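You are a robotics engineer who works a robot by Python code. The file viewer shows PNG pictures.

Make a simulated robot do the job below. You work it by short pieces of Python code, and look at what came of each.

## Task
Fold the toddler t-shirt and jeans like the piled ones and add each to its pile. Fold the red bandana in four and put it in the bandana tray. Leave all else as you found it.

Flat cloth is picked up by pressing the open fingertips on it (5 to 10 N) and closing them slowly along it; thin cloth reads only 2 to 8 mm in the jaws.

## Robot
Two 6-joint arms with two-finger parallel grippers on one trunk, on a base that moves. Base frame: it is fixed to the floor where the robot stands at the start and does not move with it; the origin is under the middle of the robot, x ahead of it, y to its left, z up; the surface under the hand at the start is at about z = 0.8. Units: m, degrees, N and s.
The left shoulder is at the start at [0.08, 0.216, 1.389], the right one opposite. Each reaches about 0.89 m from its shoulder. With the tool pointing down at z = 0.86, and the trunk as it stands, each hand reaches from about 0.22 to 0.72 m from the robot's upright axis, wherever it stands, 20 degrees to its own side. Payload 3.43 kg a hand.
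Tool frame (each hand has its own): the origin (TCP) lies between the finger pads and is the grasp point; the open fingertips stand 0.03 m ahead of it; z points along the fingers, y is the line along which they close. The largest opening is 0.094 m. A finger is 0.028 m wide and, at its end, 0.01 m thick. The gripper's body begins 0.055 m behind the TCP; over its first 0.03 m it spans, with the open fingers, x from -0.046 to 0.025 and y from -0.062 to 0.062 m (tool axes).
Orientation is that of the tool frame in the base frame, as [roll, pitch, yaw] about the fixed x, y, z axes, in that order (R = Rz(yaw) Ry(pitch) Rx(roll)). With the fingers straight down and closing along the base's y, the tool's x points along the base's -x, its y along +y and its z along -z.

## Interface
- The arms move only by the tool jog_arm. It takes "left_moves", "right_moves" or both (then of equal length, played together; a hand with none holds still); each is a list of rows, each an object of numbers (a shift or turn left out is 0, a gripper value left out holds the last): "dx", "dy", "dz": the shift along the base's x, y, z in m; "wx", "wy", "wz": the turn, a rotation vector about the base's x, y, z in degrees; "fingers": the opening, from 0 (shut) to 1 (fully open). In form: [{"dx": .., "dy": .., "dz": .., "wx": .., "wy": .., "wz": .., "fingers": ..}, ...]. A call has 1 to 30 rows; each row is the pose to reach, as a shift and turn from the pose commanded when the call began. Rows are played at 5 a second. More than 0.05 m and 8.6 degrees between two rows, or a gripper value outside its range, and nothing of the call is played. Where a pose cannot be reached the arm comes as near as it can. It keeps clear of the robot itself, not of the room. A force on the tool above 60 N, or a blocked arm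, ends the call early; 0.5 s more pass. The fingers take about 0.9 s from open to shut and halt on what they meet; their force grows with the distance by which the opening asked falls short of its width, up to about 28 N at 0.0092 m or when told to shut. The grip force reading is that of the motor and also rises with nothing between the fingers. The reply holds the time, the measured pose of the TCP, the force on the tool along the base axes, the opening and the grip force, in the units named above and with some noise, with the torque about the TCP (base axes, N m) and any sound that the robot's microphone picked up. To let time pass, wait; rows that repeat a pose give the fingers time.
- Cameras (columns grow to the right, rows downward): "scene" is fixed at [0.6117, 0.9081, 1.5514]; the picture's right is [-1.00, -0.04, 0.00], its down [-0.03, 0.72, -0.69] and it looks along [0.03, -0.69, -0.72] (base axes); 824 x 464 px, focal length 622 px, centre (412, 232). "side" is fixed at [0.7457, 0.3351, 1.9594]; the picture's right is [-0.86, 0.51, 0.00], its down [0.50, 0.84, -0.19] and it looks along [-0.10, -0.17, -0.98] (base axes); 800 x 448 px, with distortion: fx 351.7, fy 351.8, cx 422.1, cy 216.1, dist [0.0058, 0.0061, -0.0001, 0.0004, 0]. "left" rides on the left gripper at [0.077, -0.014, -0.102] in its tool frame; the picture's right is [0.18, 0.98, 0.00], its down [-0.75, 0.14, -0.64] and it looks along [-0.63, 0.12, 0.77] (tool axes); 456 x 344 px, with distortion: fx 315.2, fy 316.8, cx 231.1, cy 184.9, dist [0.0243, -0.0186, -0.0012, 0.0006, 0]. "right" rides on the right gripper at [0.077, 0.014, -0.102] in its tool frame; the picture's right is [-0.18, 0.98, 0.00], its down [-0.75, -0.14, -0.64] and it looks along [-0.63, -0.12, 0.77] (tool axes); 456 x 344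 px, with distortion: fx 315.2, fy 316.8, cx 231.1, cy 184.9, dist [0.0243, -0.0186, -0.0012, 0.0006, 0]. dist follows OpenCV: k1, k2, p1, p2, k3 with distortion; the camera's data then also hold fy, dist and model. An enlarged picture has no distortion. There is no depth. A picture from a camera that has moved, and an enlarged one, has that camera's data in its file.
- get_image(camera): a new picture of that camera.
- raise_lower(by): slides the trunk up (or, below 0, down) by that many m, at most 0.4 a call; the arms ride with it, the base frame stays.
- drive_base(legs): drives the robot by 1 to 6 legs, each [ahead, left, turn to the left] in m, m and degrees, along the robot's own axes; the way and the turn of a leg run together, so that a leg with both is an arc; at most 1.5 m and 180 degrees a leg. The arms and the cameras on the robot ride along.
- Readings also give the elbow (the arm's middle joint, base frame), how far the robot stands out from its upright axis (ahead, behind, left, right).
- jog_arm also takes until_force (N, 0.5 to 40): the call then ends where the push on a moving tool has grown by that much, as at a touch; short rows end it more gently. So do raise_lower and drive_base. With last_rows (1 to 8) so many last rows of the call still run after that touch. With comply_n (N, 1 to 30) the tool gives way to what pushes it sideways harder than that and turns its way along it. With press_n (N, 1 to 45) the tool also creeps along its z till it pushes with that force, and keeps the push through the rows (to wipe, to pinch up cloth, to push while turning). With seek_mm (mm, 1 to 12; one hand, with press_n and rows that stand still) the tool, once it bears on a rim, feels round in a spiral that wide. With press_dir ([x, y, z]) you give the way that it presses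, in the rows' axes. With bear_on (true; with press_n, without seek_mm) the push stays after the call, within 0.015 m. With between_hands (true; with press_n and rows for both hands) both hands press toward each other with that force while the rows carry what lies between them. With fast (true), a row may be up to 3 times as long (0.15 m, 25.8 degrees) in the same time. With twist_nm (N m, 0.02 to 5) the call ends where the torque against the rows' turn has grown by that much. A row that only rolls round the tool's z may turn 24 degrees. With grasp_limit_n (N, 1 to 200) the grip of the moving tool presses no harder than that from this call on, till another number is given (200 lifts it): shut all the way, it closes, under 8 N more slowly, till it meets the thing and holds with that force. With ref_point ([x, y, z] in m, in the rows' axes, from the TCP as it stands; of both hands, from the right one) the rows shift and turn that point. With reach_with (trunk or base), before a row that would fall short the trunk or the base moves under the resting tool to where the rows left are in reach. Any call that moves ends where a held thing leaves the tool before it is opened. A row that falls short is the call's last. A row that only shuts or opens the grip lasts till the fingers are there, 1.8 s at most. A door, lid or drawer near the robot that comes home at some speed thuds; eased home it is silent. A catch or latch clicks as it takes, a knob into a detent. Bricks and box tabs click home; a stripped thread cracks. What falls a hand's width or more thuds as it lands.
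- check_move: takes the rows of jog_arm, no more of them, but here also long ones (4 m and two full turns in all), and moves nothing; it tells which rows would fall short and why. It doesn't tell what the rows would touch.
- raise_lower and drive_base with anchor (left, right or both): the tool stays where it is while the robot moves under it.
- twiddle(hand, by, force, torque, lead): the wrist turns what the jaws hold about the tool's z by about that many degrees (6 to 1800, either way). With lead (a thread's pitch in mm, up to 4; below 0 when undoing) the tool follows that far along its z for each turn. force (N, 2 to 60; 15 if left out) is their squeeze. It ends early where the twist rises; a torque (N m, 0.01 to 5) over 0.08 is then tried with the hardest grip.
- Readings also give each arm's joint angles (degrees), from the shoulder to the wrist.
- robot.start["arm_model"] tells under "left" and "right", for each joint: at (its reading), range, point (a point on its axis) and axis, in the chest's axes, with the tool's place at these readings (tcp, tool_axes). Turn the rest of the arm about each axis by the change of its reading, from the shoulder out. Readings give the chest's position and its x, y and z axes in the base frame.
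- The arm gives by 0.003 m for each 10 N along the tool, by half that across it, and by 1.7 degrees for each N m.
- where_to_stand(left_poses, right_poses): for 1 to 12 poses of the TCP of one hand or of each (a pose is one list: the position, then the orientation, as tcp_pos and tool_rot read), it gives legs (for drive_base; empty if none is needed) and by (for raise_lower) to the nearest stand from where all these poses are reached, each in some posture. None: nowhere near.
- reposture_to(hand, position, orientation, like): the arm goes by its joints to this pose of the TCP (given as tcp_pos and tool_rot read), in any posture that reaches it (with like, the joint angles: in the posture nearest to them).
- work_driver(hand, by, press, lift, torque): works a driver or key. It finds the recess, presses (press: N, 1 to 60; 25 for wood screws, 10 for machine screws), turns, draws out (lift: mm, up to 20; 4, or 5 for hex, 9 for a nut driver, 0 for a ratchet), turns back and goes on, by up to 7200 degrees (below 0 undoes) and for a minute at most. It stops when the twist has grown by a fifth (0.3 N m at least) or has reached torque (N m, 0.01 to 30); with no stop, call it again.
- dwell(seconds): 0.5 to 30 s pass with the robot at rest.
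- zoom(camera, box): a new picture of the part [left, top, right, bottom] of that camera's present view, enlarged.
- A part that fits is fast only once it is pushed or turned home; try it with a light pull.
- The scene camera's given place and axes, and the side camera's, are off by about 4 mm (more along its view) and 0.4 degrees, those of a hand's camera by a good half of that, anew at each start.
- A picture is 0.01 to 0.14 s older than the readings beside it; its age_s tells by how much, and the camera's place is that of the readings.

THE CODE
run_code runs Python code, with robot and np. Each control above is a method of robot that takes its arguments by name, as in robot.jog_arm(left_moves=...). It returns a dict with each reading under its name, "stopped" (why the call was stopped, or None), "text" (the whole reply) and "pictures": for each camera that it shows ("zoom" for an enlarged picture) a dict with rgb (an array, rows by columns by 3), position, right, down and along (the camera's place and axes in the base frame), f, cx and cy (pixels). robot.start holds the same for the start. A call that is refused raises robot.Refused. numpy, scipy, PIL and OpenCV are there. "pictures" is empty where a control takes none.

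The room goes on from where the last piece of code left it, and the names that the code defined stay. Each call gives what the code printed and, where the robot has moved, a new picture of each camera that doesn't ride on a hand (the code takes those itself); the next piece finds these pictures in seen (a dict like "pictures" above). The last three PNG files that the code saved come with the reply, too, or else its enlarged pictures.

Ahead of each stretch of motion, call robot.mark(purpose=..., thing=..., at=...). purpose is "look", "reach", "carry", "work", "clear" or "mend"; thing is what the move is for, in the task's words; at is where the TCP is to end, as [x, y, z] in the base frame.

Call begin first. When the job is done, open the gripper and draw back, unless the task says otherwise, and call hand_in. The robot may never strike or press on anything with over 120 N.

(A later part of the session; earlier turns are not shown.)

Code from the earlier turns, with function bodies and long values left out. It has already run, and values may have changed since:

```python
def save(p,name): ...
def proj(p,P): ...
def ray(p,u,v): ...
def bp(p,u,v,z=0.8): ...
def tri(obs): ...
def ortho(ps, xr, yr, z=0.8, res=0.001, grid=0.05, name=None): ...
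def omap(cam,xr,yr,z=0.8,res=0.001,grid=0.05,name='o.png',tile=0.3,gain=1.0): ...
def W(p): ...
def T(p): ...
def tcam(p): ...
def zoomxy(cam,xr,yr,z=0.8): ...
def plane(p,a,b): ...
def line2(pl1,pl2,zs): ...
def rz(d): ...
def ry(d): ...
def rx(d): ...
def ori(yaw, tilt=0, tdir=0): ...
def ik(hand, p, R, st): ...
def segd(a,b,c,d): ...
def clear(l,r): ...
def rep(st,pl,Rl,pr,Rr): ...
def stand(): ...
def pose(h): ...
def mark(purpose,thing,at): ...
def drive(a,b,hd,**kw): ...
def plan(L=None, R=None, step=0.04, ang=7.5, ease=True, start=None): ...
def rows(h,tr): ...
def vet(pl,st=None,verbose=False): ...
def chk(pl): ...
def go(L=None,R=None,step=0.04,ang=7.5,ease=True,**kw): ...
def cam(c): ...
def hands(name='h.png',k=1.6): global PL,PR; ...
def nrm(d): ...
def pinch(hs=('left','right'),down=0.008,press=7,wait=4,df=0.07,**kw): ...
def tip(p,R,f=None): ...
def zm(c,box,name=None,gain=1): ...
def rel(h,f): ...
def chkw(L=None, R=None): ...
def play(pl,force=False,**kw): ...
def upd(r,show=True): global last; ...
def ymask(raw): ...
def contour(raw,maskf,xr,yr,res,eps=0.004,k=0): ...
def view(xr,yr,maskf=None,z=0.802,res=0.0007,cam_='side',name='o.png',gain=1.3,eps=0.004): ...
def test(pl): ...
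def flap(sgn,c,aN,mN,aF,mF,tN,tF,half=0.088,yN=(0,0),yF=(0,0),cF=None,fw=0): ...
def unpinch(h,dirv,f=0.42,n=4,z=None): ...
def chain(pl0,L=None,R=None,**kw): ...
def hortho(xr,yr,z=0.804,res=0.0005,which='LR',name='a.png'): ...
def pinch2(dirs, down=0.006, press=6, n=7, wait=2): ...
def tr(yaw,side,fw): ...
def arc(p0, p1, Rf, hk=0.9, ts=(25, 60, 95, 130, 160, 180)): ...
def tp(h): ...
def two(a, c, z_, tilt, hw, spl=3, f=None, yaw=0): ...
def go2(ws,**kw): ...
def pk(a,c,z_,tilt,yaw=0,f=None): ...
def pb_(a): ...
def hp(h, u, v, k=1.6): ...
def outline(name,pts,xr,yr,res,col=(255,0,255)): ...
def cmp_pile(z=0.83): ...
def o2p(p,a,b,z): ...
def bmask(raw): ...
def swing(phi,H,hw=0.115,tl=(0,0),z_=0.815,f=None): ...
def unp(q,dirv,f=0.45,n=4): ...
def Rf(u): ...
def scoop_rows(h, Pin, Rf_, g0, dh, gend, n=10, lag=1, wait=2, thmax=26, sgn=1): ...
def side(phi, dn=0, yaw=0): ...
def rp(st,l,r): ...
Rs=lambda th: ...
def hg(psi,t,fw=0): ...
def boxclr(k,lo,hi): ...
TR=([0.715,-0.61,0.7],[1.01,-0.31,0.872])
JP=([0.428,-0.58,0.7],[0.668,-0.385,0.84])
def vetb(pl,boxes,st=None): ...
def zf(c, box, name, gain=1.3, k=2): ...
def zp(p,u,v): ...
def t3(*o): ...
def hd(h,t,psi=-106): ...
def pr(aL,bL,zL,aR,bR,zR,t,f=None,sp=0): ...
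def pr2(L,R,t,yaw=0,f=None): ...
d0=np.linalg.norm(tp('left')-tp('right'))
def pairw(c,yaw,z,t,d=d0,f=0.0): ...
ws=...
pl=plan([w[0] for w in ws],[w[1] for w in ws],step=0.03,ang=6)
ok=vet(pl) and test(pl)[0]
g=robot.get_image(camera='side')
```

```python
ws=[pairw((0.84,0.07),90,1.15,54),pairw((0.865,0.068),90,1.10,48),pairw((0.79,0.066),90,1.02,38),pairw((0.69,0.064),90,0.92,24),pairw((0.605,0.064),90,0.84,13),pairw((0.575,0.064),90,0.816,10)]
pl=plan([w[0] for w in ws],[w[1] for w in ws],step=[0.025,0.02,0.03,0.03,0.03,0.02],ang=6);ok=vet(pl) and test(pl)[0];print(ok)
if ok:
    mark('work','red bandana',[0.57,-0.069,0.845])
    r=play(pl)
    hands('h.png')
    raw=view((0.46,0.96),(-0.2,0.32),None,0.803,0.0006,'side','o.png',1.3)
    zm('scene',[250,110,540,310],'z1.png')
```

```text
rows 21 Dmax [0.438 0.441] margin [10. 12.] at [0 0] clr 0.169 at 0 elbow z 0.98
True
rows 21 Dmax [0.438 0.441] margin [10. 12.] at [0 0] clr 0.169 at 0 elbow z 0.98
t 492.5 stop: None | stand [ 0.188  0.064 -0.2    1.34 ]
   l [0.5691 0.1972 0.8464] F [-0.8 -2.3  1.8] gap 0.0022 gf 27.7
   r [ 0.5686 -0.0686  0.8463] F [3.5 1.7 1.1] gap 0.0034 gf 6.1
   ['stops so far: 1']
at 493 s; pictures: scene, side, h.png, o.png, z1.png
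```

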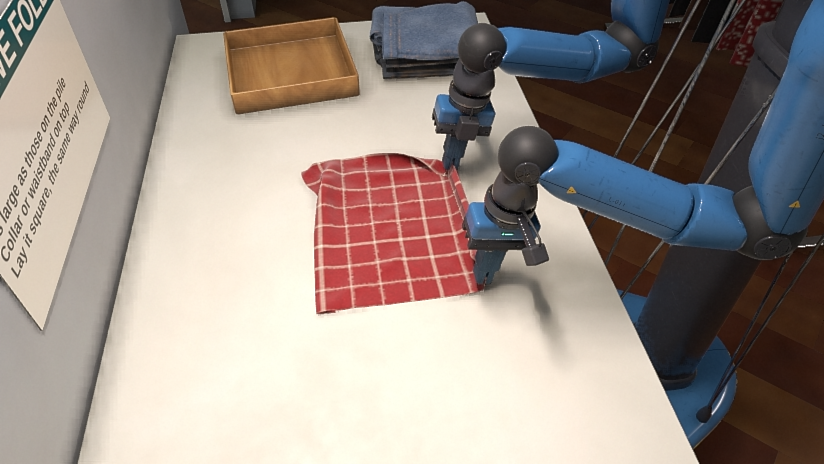

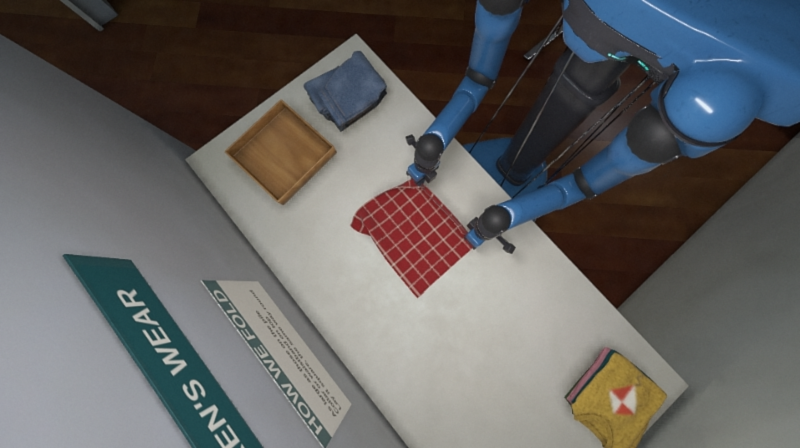

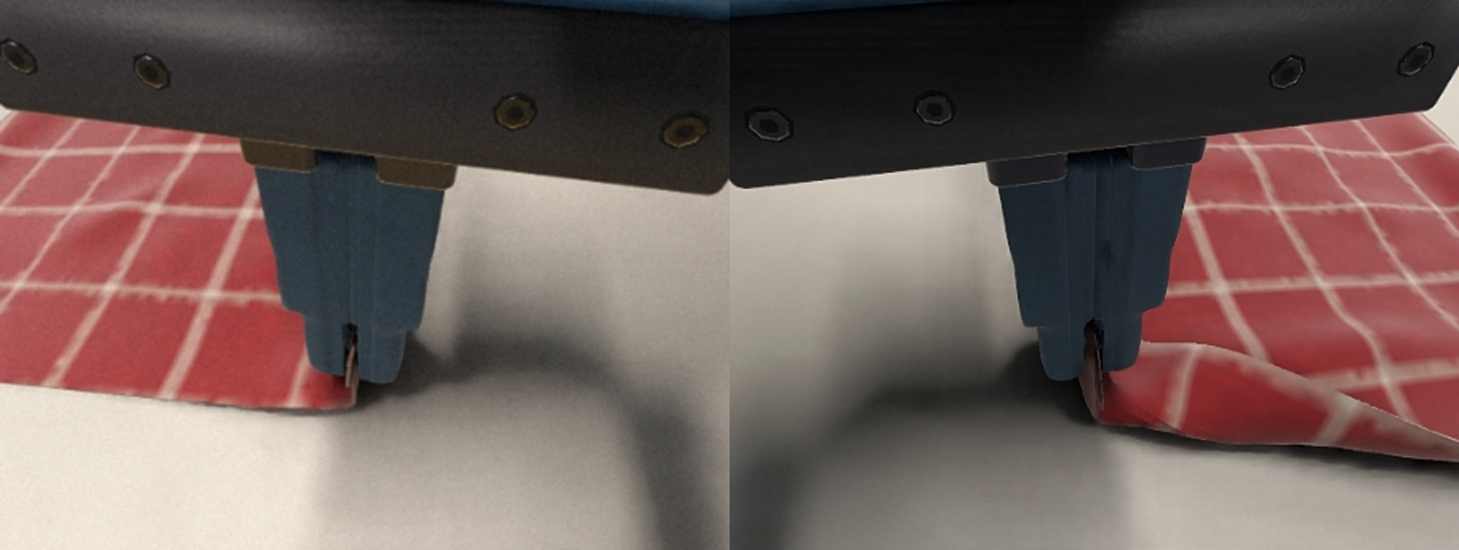

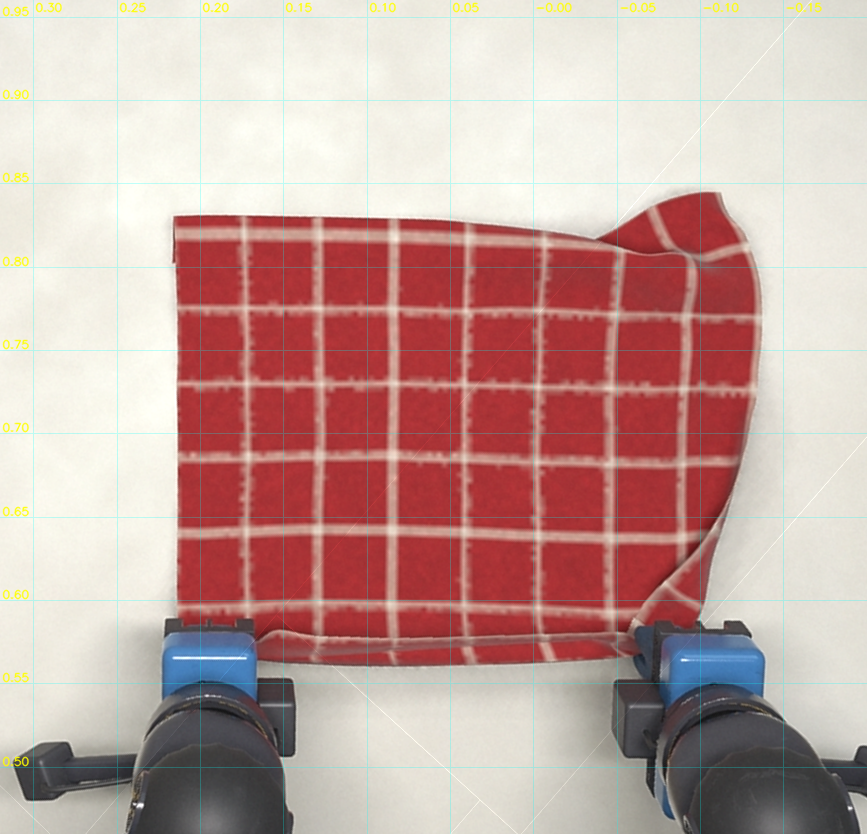

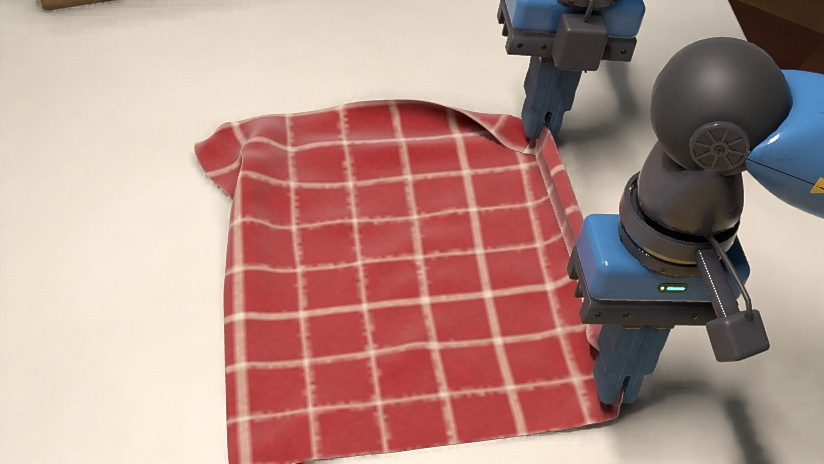

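```python
ws=[pairw((0.66,0.064),90,0.92,22),pairw((0.78,0.064),90,1.04,38),pairw((0.865,0.064),90,1.125,48),pairw((0.905,0.064),90,1.15,50)]
pl=plan([w[0] for w in ws],[w[1] for w in ws],step=[0.04,0.04,0.035,0.018],ang=7);ok=vet(pl) and test(pl)[0];print(ok)
if ok:
    mark('mend','red bandana',[0.882,-0.069,1.17])
    r=play(pl)
    zm('scene',[130,30,470,330],'z1.png')
```

```text
rows 15 Dmax [0.465 0.467] margin [9. 9.] at [4 4] clr 0.170 at 0 elbow z 0.98
True
rows 15 Dmax [0.465 0.467] margin [9. 9.] at [4 4] clr 0.170 at 0 elbow z 0.98
t 496.0 stop: None | stand [ 0.189  0.064 -0.2    1.34 ]
   l [0.8829 0.1971 1.1689] F [-0.8 -1.5 -1.7] gap 0.0022 gf 27.7
   r [ 0.8831 -0.0688  1.1688] F [ 1.6 -0.7  0. ] gap 0.0034 gf 5.5
   ['stops so far: 1']
at 496 s; pictures: scene, side, z1.png
```

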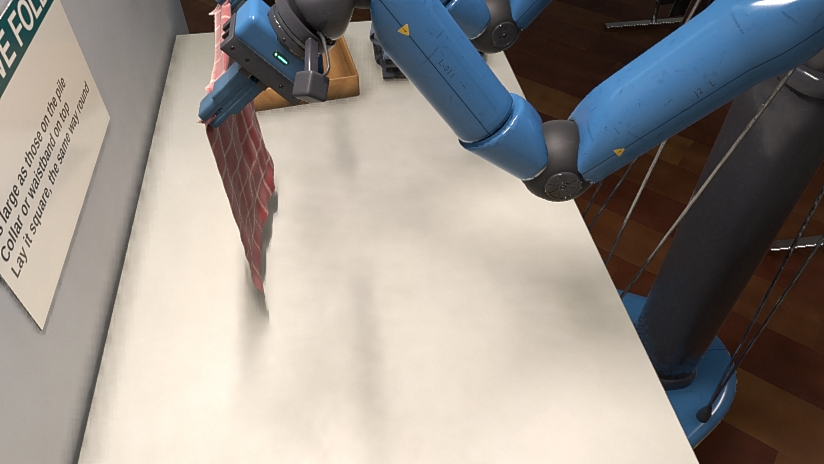

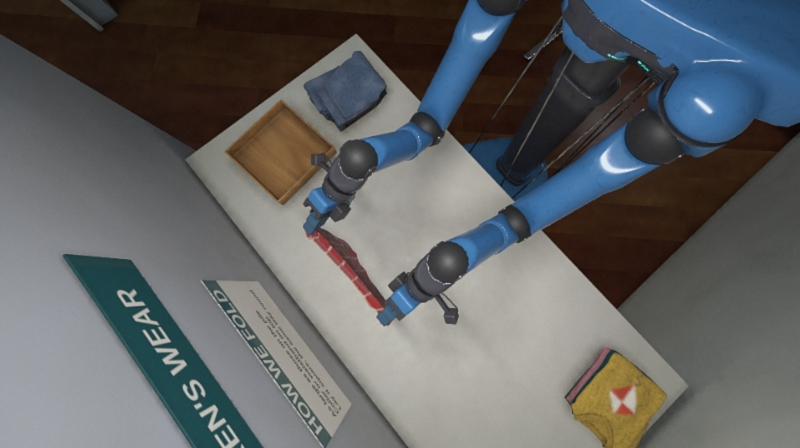

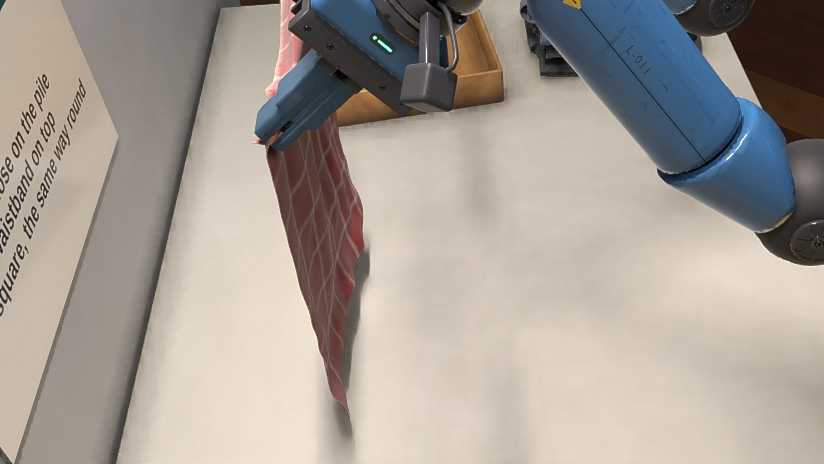

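```python
sc=cam('scene')
for z in (0.81,0.82,0.83,0.84,0.85): print(z,bp(sc,265,296,z))
```

```text
0.81 [0.90232405 0.185301   0.81      ]
0.82 [0.9004612 0.1933775 0.82     ]
0.83 [0.89859836 0.201454   0.83      ]
0.84 [0.89673552 0.2095305  0.84      ]
0.85 [0.89487267 0.217607   0.85      ]
at 498 s; pictures: none, as the robot has not moved
```

```python
ws=[pairw((0.888,0.064),90,1.12,48),pairw((0.84,0.064),90,1.093,45),pairw((0.79,0.064),90,1.065,41),pairw((0.685,0.064),90,0.955,27),pairw((0.592,0.064),90,0.85,13),pairw((0.565,0.064),90,0.814,8)]
pl=plan([w[0] for w in ws],[w[1] for w in ws],step=[0.02,0.028,0.03,0.032,0.032,0.02],ang=6);ok=vet(pl) and test(pl)[0];print(ok)
if ok:
    mark('work','red bandana',[0.56,-0.069,0.844])
    r=play(pl)
    raw=view((0.46,0.96),(-0.2,0.32),None,0.803,0.0006,'side','o.png',1.3)
    zm('scene',[250,110,540,330],'z1.png')
```

```text
rows 18 Dmax [0.465 0.467] margin [9. 9.] at [8 8] clr 0.170 at 0 elbow z 0.98
True
rows 18 Dmax [0.465 0.467] margin [9. 9.] at [8 8] clr 0.170 at 0 elbow z 0.98
t 502.6 stop: None | stand [ 0.188  0.064 -0.2    1.34 ]
   l [0.5599 0.1971 0.8447] F [-0.6 -1.6  4.7] gap 0.0022 gf 27.7
   r [ 0.5601 -0.0691  0.8448] F [3.5 1.2 3.7] gap 0.0036 gf 6.4
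   ['stops so far: 1']
at 503 s; pictures: scene, side, o.png, z1.png
```

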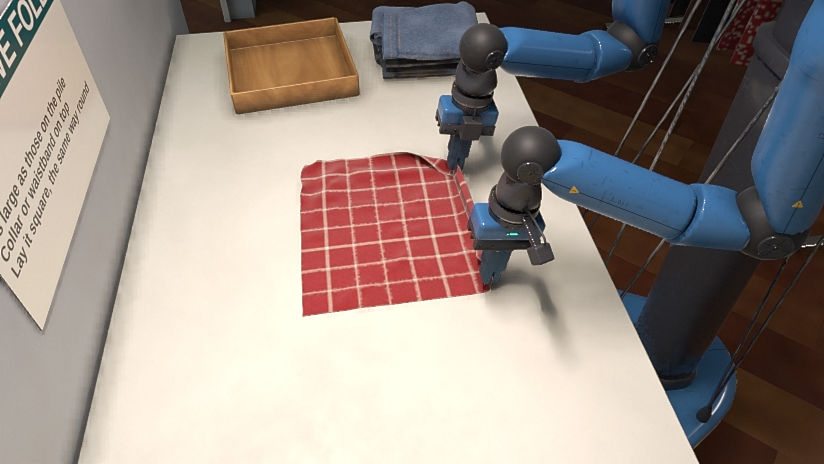

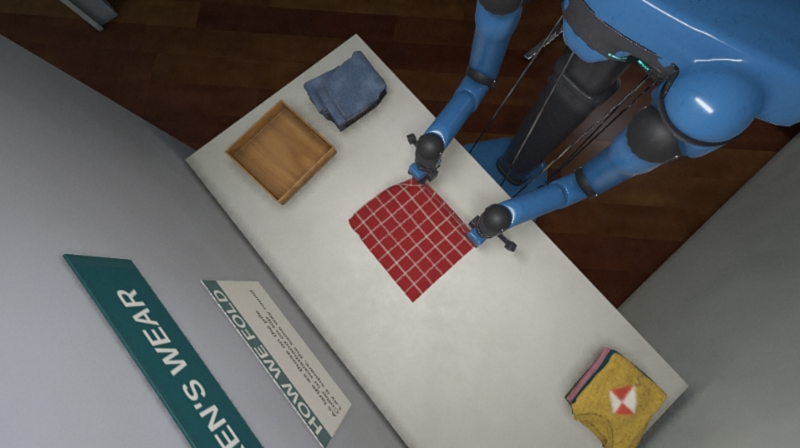

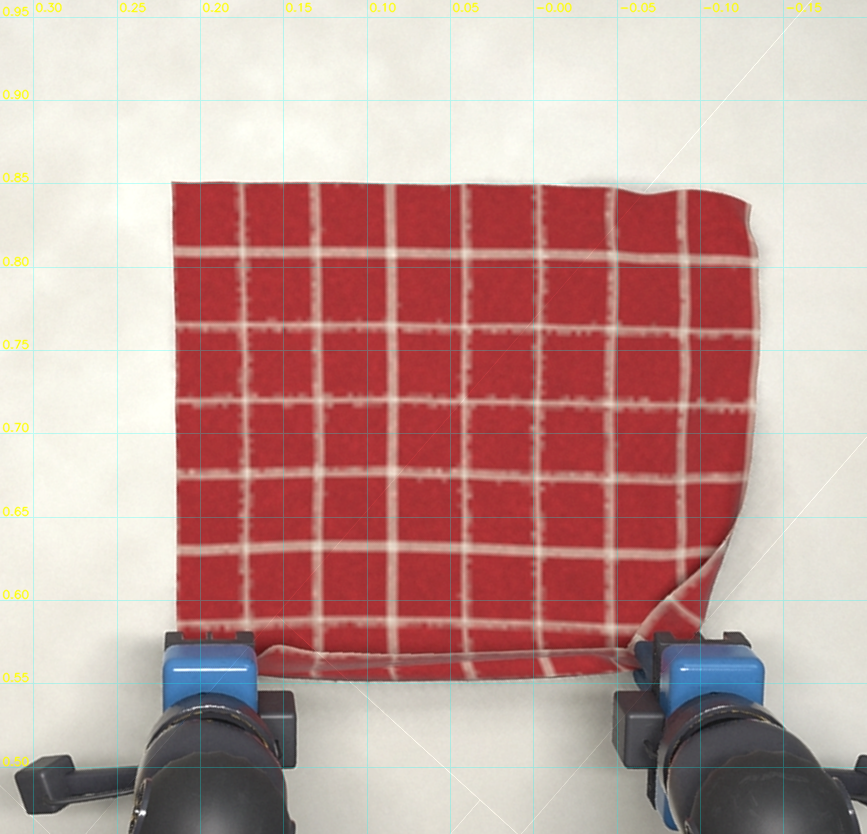

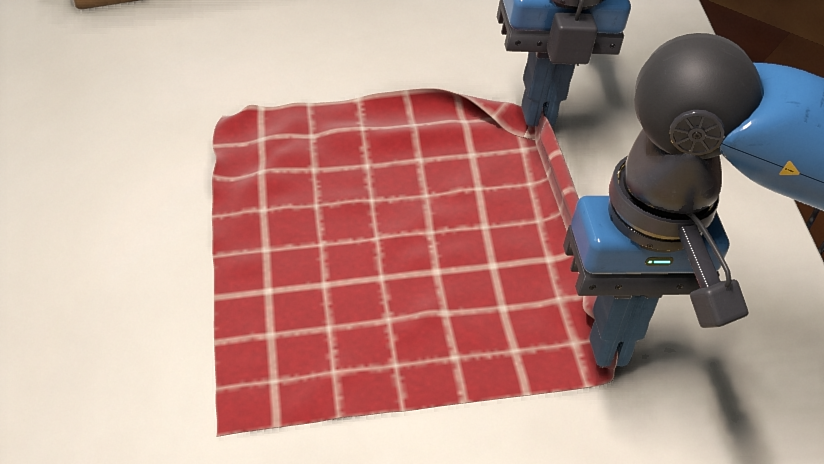

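```python
pl={'left':[],'right':[]}
for a_,z_,t_,f_ in [(0.564,0.815,8,0.5),(0.562,0.816,8,0.85),(0.562,0.818,8,0.85),(0.564,0.824,9,0.85),(0.57,0.84,11,0.85),(0.582,0.862,13,0.8),(0.595,0.875,14,0.75)]:
    l,r_=pairw((a_,0.064),90,z_,t_,f=f_);pl['left'].append(l);pl['right'].append(r_)
mark('clear','red bandana',[0.588,-0.069,0.904])
r=play(pl)
hands('h.png')
raw=view((0.46,0.96),(-0.2,0.32),None,0.803,0.0006,'scene','o.png',1.0)
```

```text
rows 7 Dmax [0.402 0.403] margin [8. 8.] at [6 6] clr 0.170 at 0 elbow z 0.98
t 505.1 stop: None | stand [ 0.188  0.064 -0.2    1.34 ]
   l [0.5883 0.197  0.9031] F [-0.7  0.  -0.8] gap 0.0704 gf 0.0
   r [ 0.5881 -0.0697  0.9031] F [ 2.4 -0.4  0.6] gap 0.071 gf 0.0
   ['stops so far: 1']
at 505 s; pictures: scene, side, h.png, o.png
```

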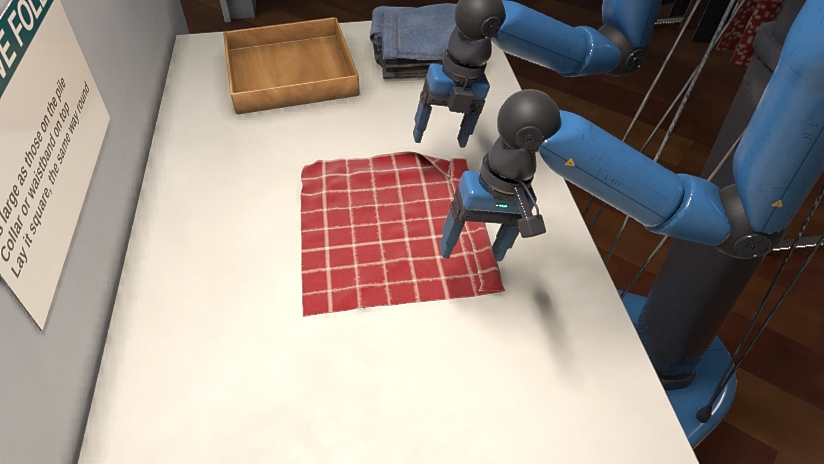

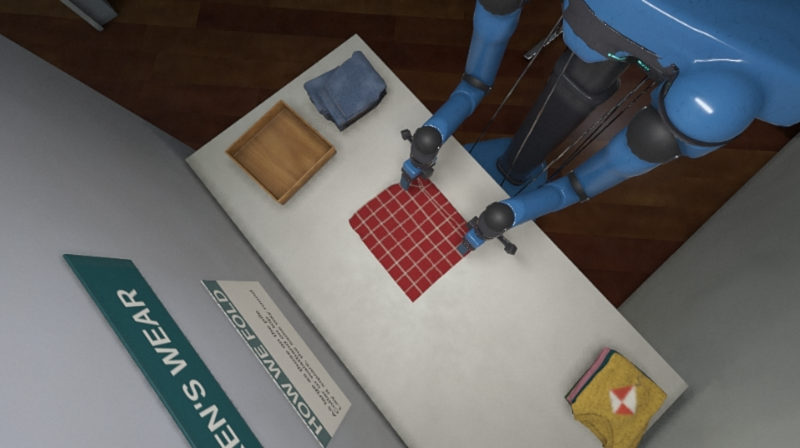

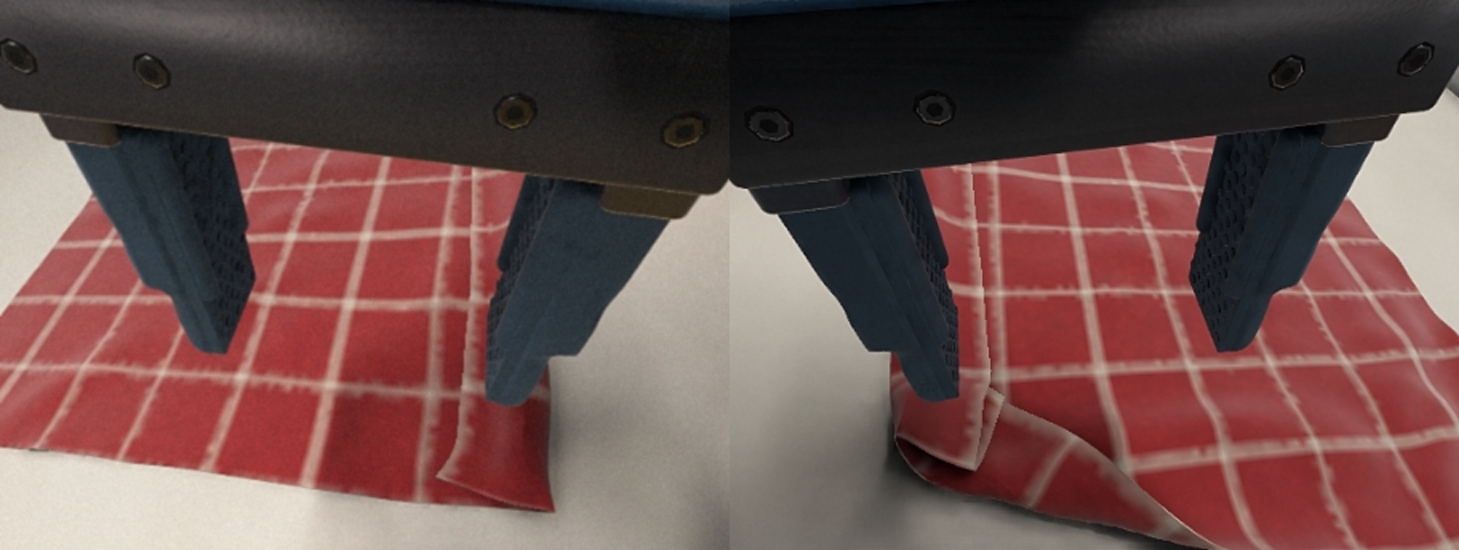

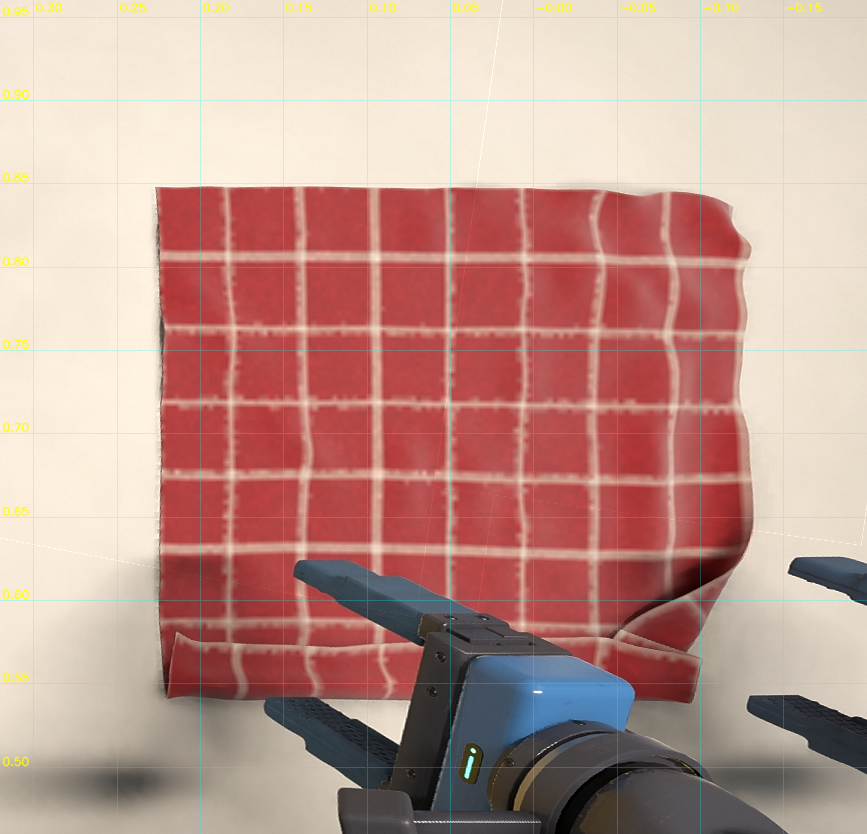

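```python
L=[tip([0.645,0.193,0.862],ori(-90,7),0.69),tip([0.6745,0.190,0.835],ori(-90),0.65)]
R=[tip([0.645,-0.081,0.865],ori(90,7),0.69),tip([0.672,-0.088,0.84],ori(90),0.65)]
pl=plan(L,R,step=0.03);ok=vet(pl) and test(pl)[0]
if ok:
    mark('reach','red bandana',[0.672,-0.088,0.832])
    r=play(pl)
    hands('h.png')
    hortho([(0.50,0.88),(0.50,0.88)],[(0.10,0.25),(-0.17,-0.02)],0.802,0.0004)
```

```text
rows 5 Dmax [0.496 0.488] margin [4. 3.] at [3 3] clr 0.174 at 0 elbow z 0.98
rows 5 Dmax [0.496 0.488] margin [4. 3.] at [3 3] clr 0.174 at 0 elbow z 0.98
t 506.6 stop: None | stand [ 0.189  0.064 -0.2    1.34 ]
   l [0.6755 0.1906 0.8646] F [ 0.1  0.1 -0.1] gap 0.0615 gf 0.1
   r [ 0.6722 -0.0885  0.8693] F [ 1.5  0.8 -0.7] gap 0.061 gf 0.0
   ['stops so far: 1']
at 507 s; pictures: scene, side, h.png, a.png
```

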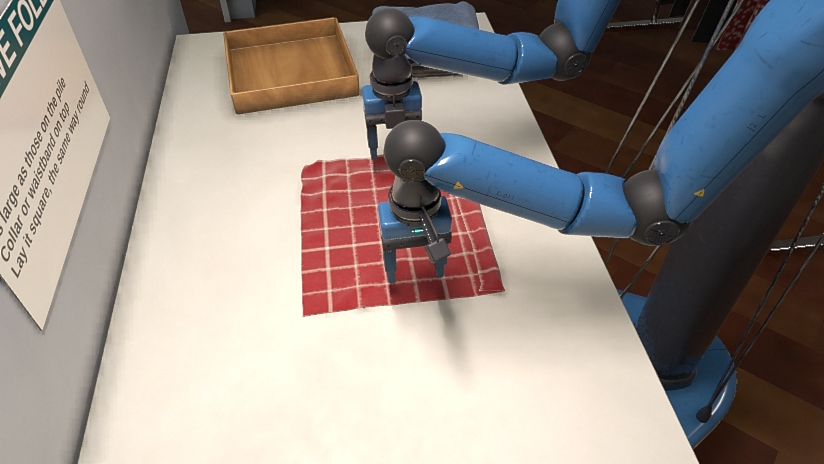

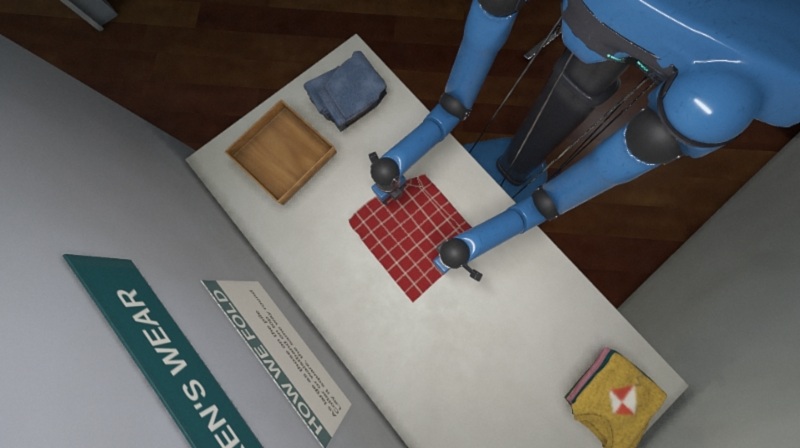

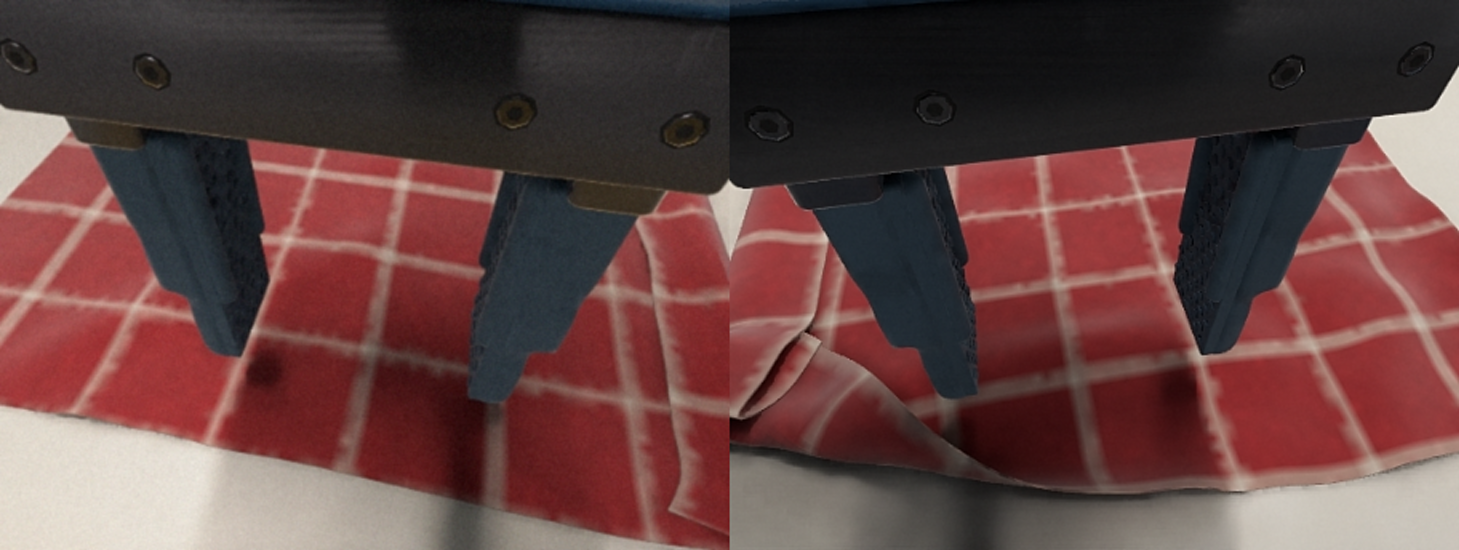

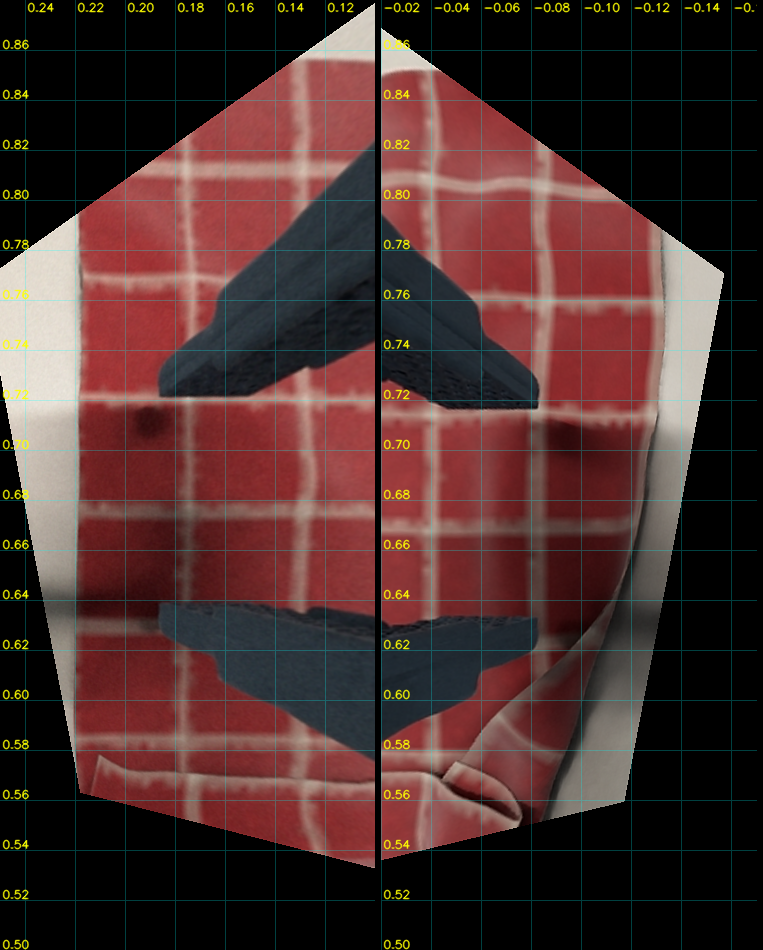

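```python
mark('reach','red bandana',[0.668,-0.082,0.832])
r=go([tip([0.674,0.193,0.807],ori(-91),0.65)],[tip([0.668,-0.082,0.807],ori(89),0.65)],step=0.018)
r=pinch2({'left':None,'right':None},down=0.006,press=9,n=10)
for h in ('left','right'): print(h,tp(h))
PL=cam('left');PR=cam('right')
a_=zf('left',(100,130,370,334),'z1.png',1.6,2)
b_=zf('right',(90,130,360,334),'z2.png',1.6,2)
```

```text
rows 3 Dmax [0.51  0.504] margin [5. 4.] at [0 0] clr 0.179 at 2 elbow z 0.99
t 507.5 stop: None | stand [ 0.189  0.064 -0.2    1.34 ]
   l [0.6734 0.1924 0.8372] F [-0.2  2.   0.6] gap 0.0615 gf 0.0
   r [ 0.6676 -0.0814  0.837 ] F [ 1.3 -0.   0.8] gap 0.061 gf 0.1
   ['stops so far: 1']
t 517.3 stop: None | stand [ 0.187  0.064 -0.2    1.34 ]
   l [0.6727 0.192  0.8326] F [-1.2  1.9  8.7] gap 0.0073 gf 16.6
   r [ 0.667  -0.0813  0.831 ] F [ 0.9 -0.5 10.8] gap 0.0021 gf 11.2
   ['stops so far: 1']
left [0.67288474 0.19211991 0.80260091]
right [ 0.6672275  -0.08122588  0.80100078]
at 517 s; pictures: scene, side, z1.png, z2.png
```

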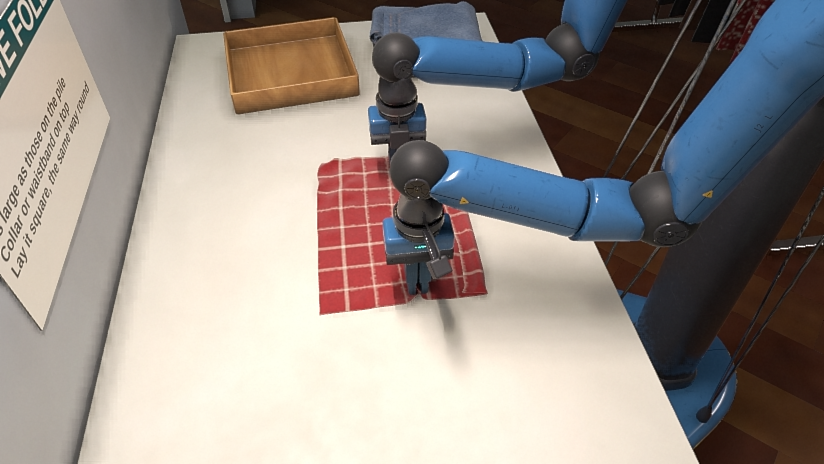

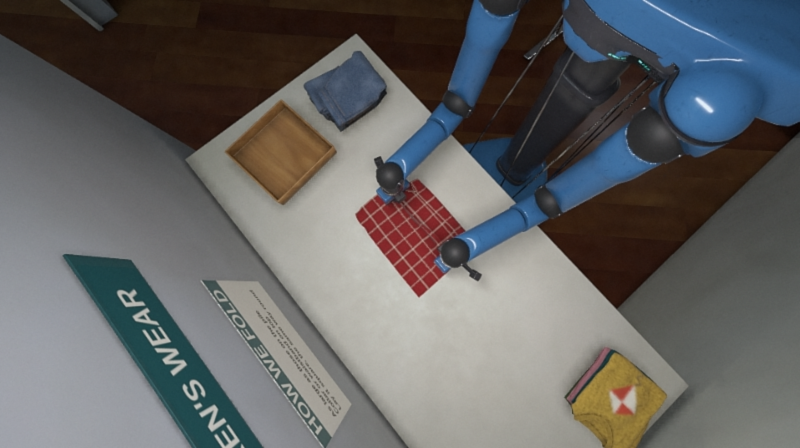

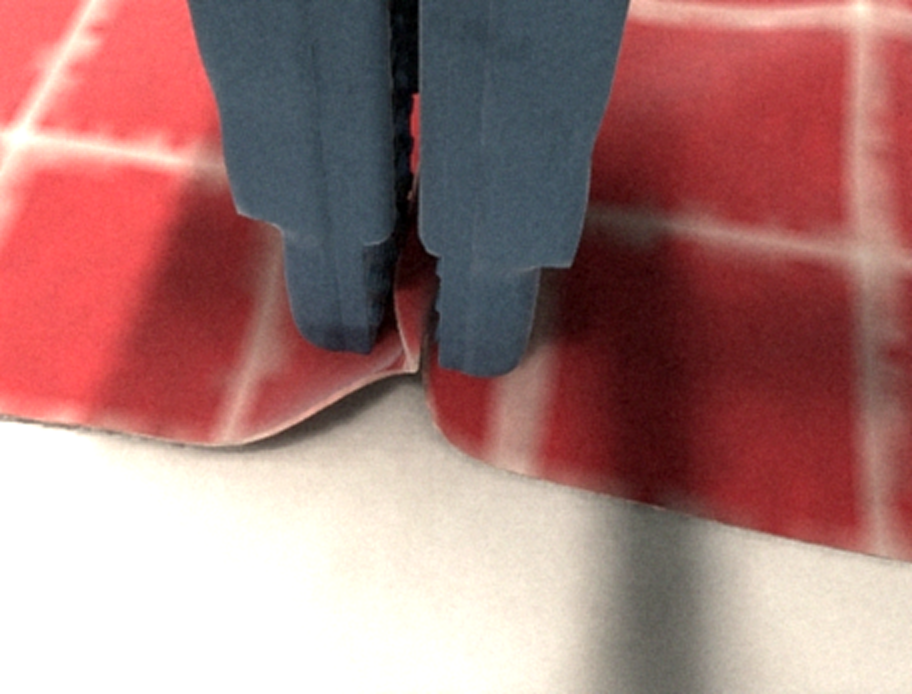

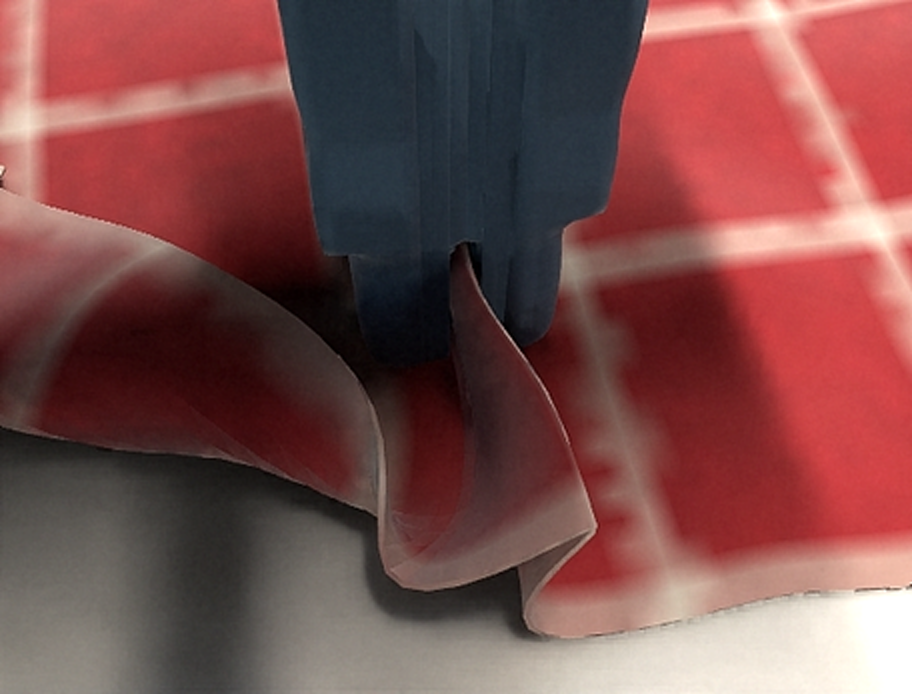

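```python
d1=np.linalg.norm((tp('left')-tp('right'))[:2]);c0=(tp('left')+tp('right'))/2;print(d1,c0)
def pw(c,yaw,z,t,d,f=0.0,td=None):
    e=np.array([np.cos(np.radians(yaw)),np.sin(np.radians(yaw)),0]);c=np.array([c[0],c[1],z]);td=yaw-90 if td is None else td
    return (tip(c+e*d/2,ori(yaw-180,t,td),f),tip(c-e*d/2,ori(yaw,t,td),f))
ws=[pw(c0,89,0.815,0,d1),pw(c0+[0.003,0,0],89,0.88,8,d1),pw(c0+[0.02,-0.012,0],84,0.96,21,d1),pw((0.74,-0.02),65,1.0,28,d1),pw((0.785,-0.085),42,1.0,30,d1)]
pl=plan([w[0] for w in ws],[w[1] for w in ws],step=[0.008,0.03,0.03,0.03,0.025],ang=6);ok=vet(pl) and test(pl)[0];print(ok)
vetb(pl,dict(tray=TR,pile=JP))
for w in [pw((0.72,-0.01),42,0.90,35,d1),pw((0.655,0.06),42,0.815,40,d1)]: rep(stand(),w[0][0],w[0][1],w[1][0],w[1][1])
w=pw((0.70,0.0),132,0.80,0,0.13);rep(stand(),w[0][0],w[0][1],w[1][0],w[1][1])
```

```text
0.27340432819285376 [0.67005612 0.05544701 0.80180085]
rows 17 Dmax [0.588 0.507] margin [ 2. -3.] at [ 5 16] clr 0.147 at 16 elbow z 0.99
False
left [('tray', np.float64(0.328)), ('pile', np.float64(0.461))]
right [('tray', np.float64(0.143)), ('pile', np.float64(0.216))]
L [ -12.   21.   90.   20.  -82. -124.] D0.535 R [ -30.   -5.  123.  -36. -106.  -26.] D0.391 clr 0.128 
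L [  -2.    5.   94.   29.  -71. -138.] D0.520 R [ -51.   -9.  109.  -41. -104.    1.] D0.456 clr 0.095 
L [ -30.   16.   87.    0. -103.  -17.] D0.546 R [ -12.   22.   78.   -0. -100. -120.] D0.576 clr 0.017
at 517 s; pictures: none, as the robot has not moved
```

```python
st=stand()
for ph in (30,36,42):
  n=np.array([-np.sin(np.radians(ph)),np.cos(np.radians(ph))])
  for c in (np.array([0.74,0.03]),np.array([0.74,0.10])):
    print(ph,c)
    for w in [pw(c-0.125*n,ph,1.0,32,d1,td=ph-70),pw(c-0.02*n,ph,0.90,32,d1,td=ph-80),pw(c+0.07*n,ph,0.812,32,d1),pw(c,ph+90,0.80,0,0.136)]: rep(st,w[0][0],w[0][1],w[1][0],w[1][1])
```

```text
30 [0.74 0.03]
L [ -20.   46.   65.   10.  -81. -128.] D0.613 R [ -15.    9.  129.  -29. -115.  -33.] D0.363 clr 0.120 BAD
L [ -11.   30.   76.   20.  -81. -138.] D0.583 R [ -34.    2.  117.  -34. -111.  -11.] D0.420 clr 0.087 
L [  -1.   23.   72.   27.  -78. -150.] D0.594 R [ -48.    4.   98.  -32. -109.    9.] D0.505 clr 0.047 
L [ -23.   20.   81.    0. -101.  -37.] D0.567 R [ -14.   28.   68.   -0.  -96. -106.] D0.606 clr 0.035 
30 [0.74 0.1 ]
L [ -14.   42.   73.   13.  -86. -133.] D0.592 R [ -26.   12.  124.  -33. -118.  -25.] D0.385 clr 0.104 BAD
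L [  -3.   29.   78.   23.  -84. -144.] D0.575 R [ -43.    8.  109.  -35. -114.   -3.] D0.456 clr 0.061 BAD
L [   7.   23.   71.   29.  -82. -158.] D0.596 R [ -54.   13.   86.  -31. -110.   15.] D0.547 clr 0.013 
L [ -15.   16.   86.    0. -102.  -45.] D0.548 R [-21.  32.  61.  -0. -93. -99.] D0.624 clr 0.038 
36 [0.74 0.03]
L [ -20.   45.   68.    7.  -82. -123.] D0.605 R [ -12.   10.  128.  -24. -112.  -38.] D0.369 clr 0.134 
L [ -11.   28.   80.   17.  -81. -132.] D0.569 R [ -31.    0.  119.  -32. -107.  -18.] D0.412 clr 0.108 
L [  -1.   18.   79.   26.  -78. -144.] D0.573 R [ -46.    1.  102.  -33. -106.    2.] D0.487 clr 0.070 
L [ -24.   19.   82.    0. -101.  -30.] D0.564 R [ -14.   29.   66.   -0.  -95. -112.] D0.611 clr 0.030 
36 [0.74 0.1 ]
L [ -13.   41.   75.   11.  -86. -129.] D0.586 R [ -23.   13.  124.  -29. -114.  -31.] D0.389 clr 0.120 BAD
L [  -3.   26.   83.   20.  -84. -138.] D0.561 R [ -40.    6.  112.  -34. -110.  -10.] D0.445 clr 0.083 
L [   7.   19.   78.   28.  -81. -152.] D0.576 R [ -53.    9.   92.  -32. -108.    9.] D0.528 clr 0.036 
L [ -16.   15.   87.    0. -103.  -38.] D0.544 R [ -21.   34.   59.   -0.  -92. -105.] D0.630 clr 0.036 
42 [0.74 0.03]
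L [ -19.   43.   71.    5.  -83. -118.] D0.598 R [  -9.   11.  126.  -20. -109.  -44.] D0.378 clr 0.147 
L [ -11.   25.   84.   14.  -81. -126.] D0.554 R [ -28.   -1.  120.  -30. -103.  -25.] D0.405 clr 0.126 
L [  -1.   14.   85.   23.  -77. -137.] D0.553 R [ -44.   -3.  106.  -33. -102.   -5.] D0.472 clr 0.093 
L [ -25.   19.   82.    0. -101.  -23.] D0.561 R [ -14.   31.   64.   -0.  -94. -118.] D0.617 clr 0.025 
42 [0.74 0.1 ]
L [ -12.   40.   77.    8.  -86. -124.] D0.579 R [ -20.   14.  122.  -25. -111.  -36.] D0.395 clr 0.133 
L [  -3.   24.   87.   18.  -84. -133.] D0.546 R [ -38.    5.  113.  -32. -107.  -17.] D0.436 clr 0.103 
L [   7.   15.   84.   26.  -80. -146.] D0.556 R [ -52.    5.   96.  -33. -105.    2.] D0.510 clr 0.060 
L [ -17.   15.   88.    0. -103.  -31.] D0.541 R [ -21.   35.   56.   -0.  -91. -111.] D0.636 clr 0.031
at 517 s; pictures: none, as the robot has not moved
```

```python
ph=36;nn=np.array([-np.sin(np.radians(ph)),np.cos(np.radians(ph))]);cc=np.array([0.74,0.03])
ws=[pw(c0,89,0.815,0,d1),pw(c0+[0.003,0,0],89,0.88,9,d1),pw(c0+[0.022,-0.01,0],84,0.96,22,d1,td=0),pw((0.755,-0.01),62,1.0,29,d1,td=-14),pw(cc-0.125*nn,ph,1.0,32,d1,td=-34)]
pl=plan([w[0] for w in ws],[w[1] for w in ws],step=[0.008,0.03,0.03,0.03,0.025],ang=6);ok=vet(pl) and test(pl)[0];print(ok)
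vetb(pl,dict(tray=TR,pile=JP))
if ok:
    mark('work','red bandana',ws[-1][1][0])
    r=play(pl)
    hands('h.png')
    zm('scene',[200,20,500,300],'z1.png')
```

```text
rows 18 Dmax [0.605 0.507] margin [3. 1.] at [5 9] clr 0.134 at 17 elbow z 0.98
True
left [('tray', np.float64(0.33)), ('pile', np.float64(0.479))]
right [('tray', np.float64(0.143)), ('pile', np.float64(0.216))]
rows 18 Dmax [0.605 0.507] margin [3. 1.] at [5 9] clr 0.134 at 17 elbow z 0.98
t 521.3 stop: None | stand [ 0.189  0.064 -0.2    1.34 ]
   l [0.9123 0.0183 1.0218] F [-0.9 -0.9 -1.8] gap 0.0028 gf 3.2
   r [ 0.6908 -0.143   1.0209] F [ 1.6 -1.4  0.8] gap 0.0021 gf 10.8
   ['stops so far: 1']
at 522 s; pictures: scene, side, h.png, z1.png
```

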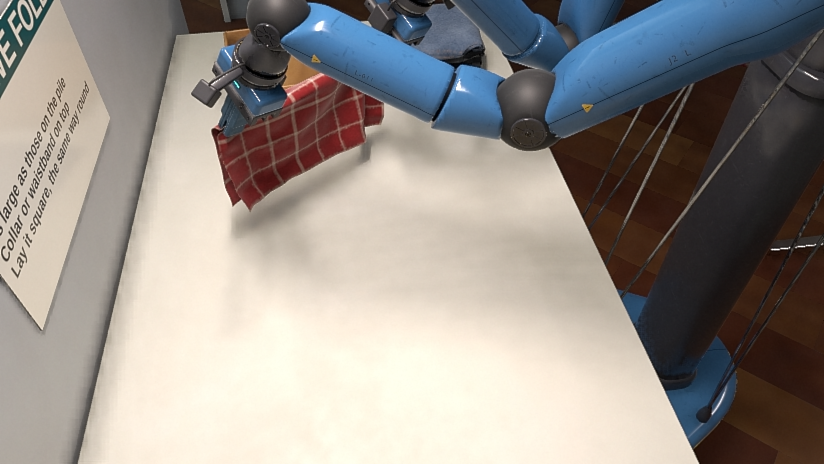

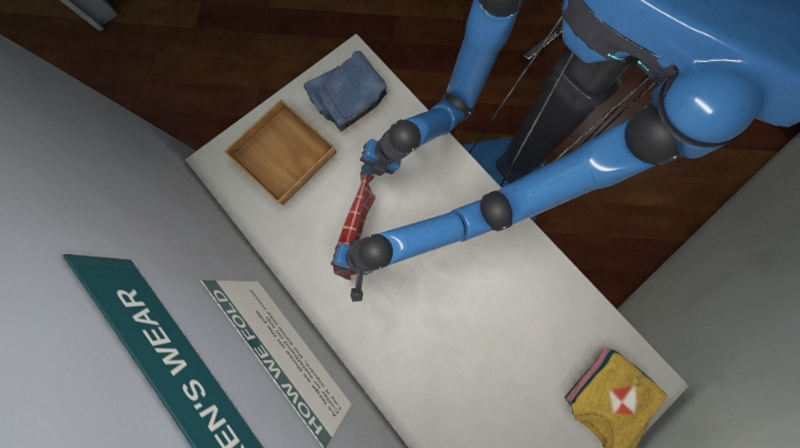

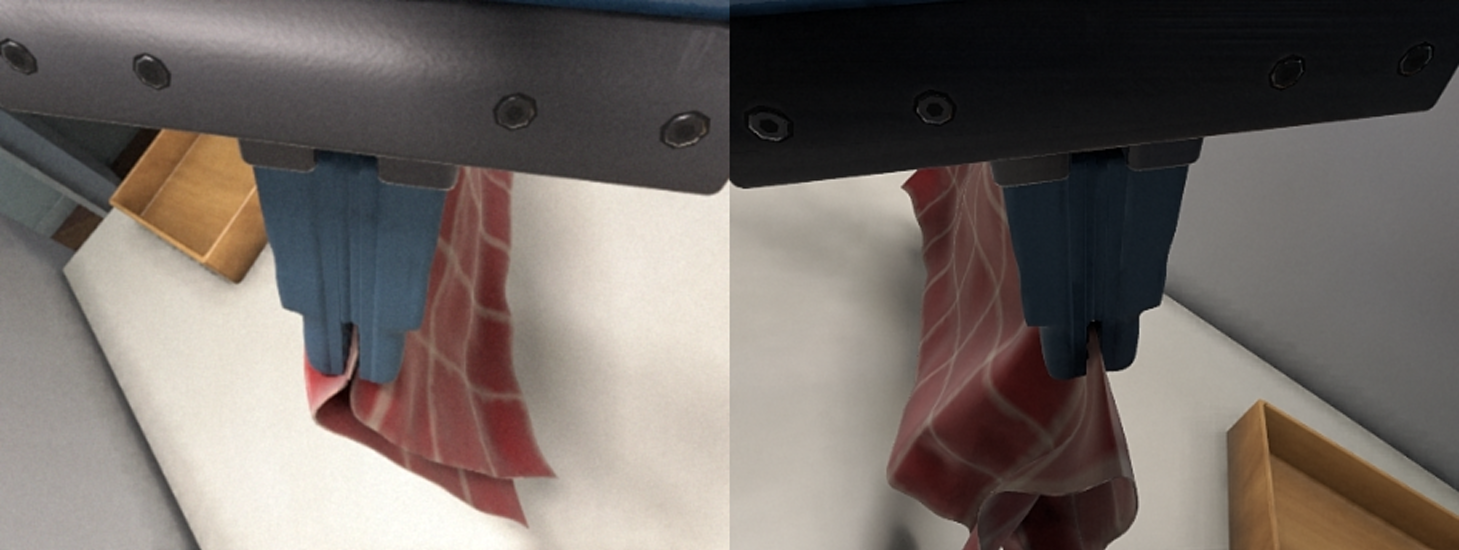

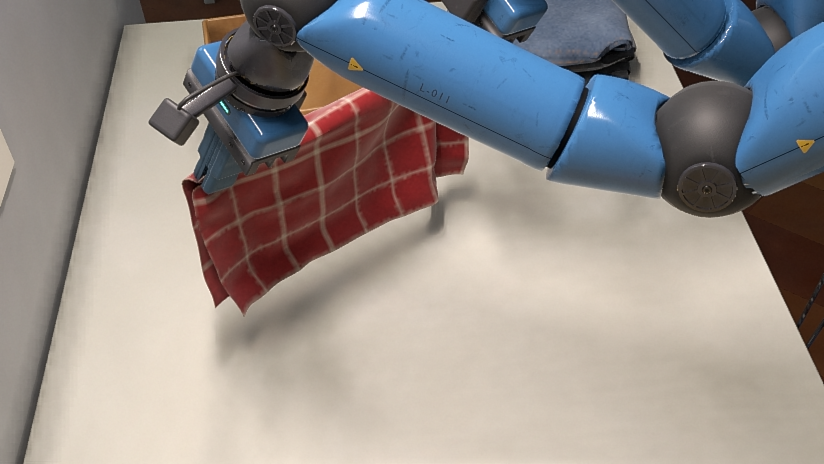

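```python
zm('scene',[310,70,410,160],'z1.png',1.3)
b_=zf('right',(60,170,290,344),'z2.png',2.0,2)
zm('side',[330,130,420,220],'z3.png',1.6)
```

```text
at 523 s; pictures: z1.png, z2.png, z3.png
```

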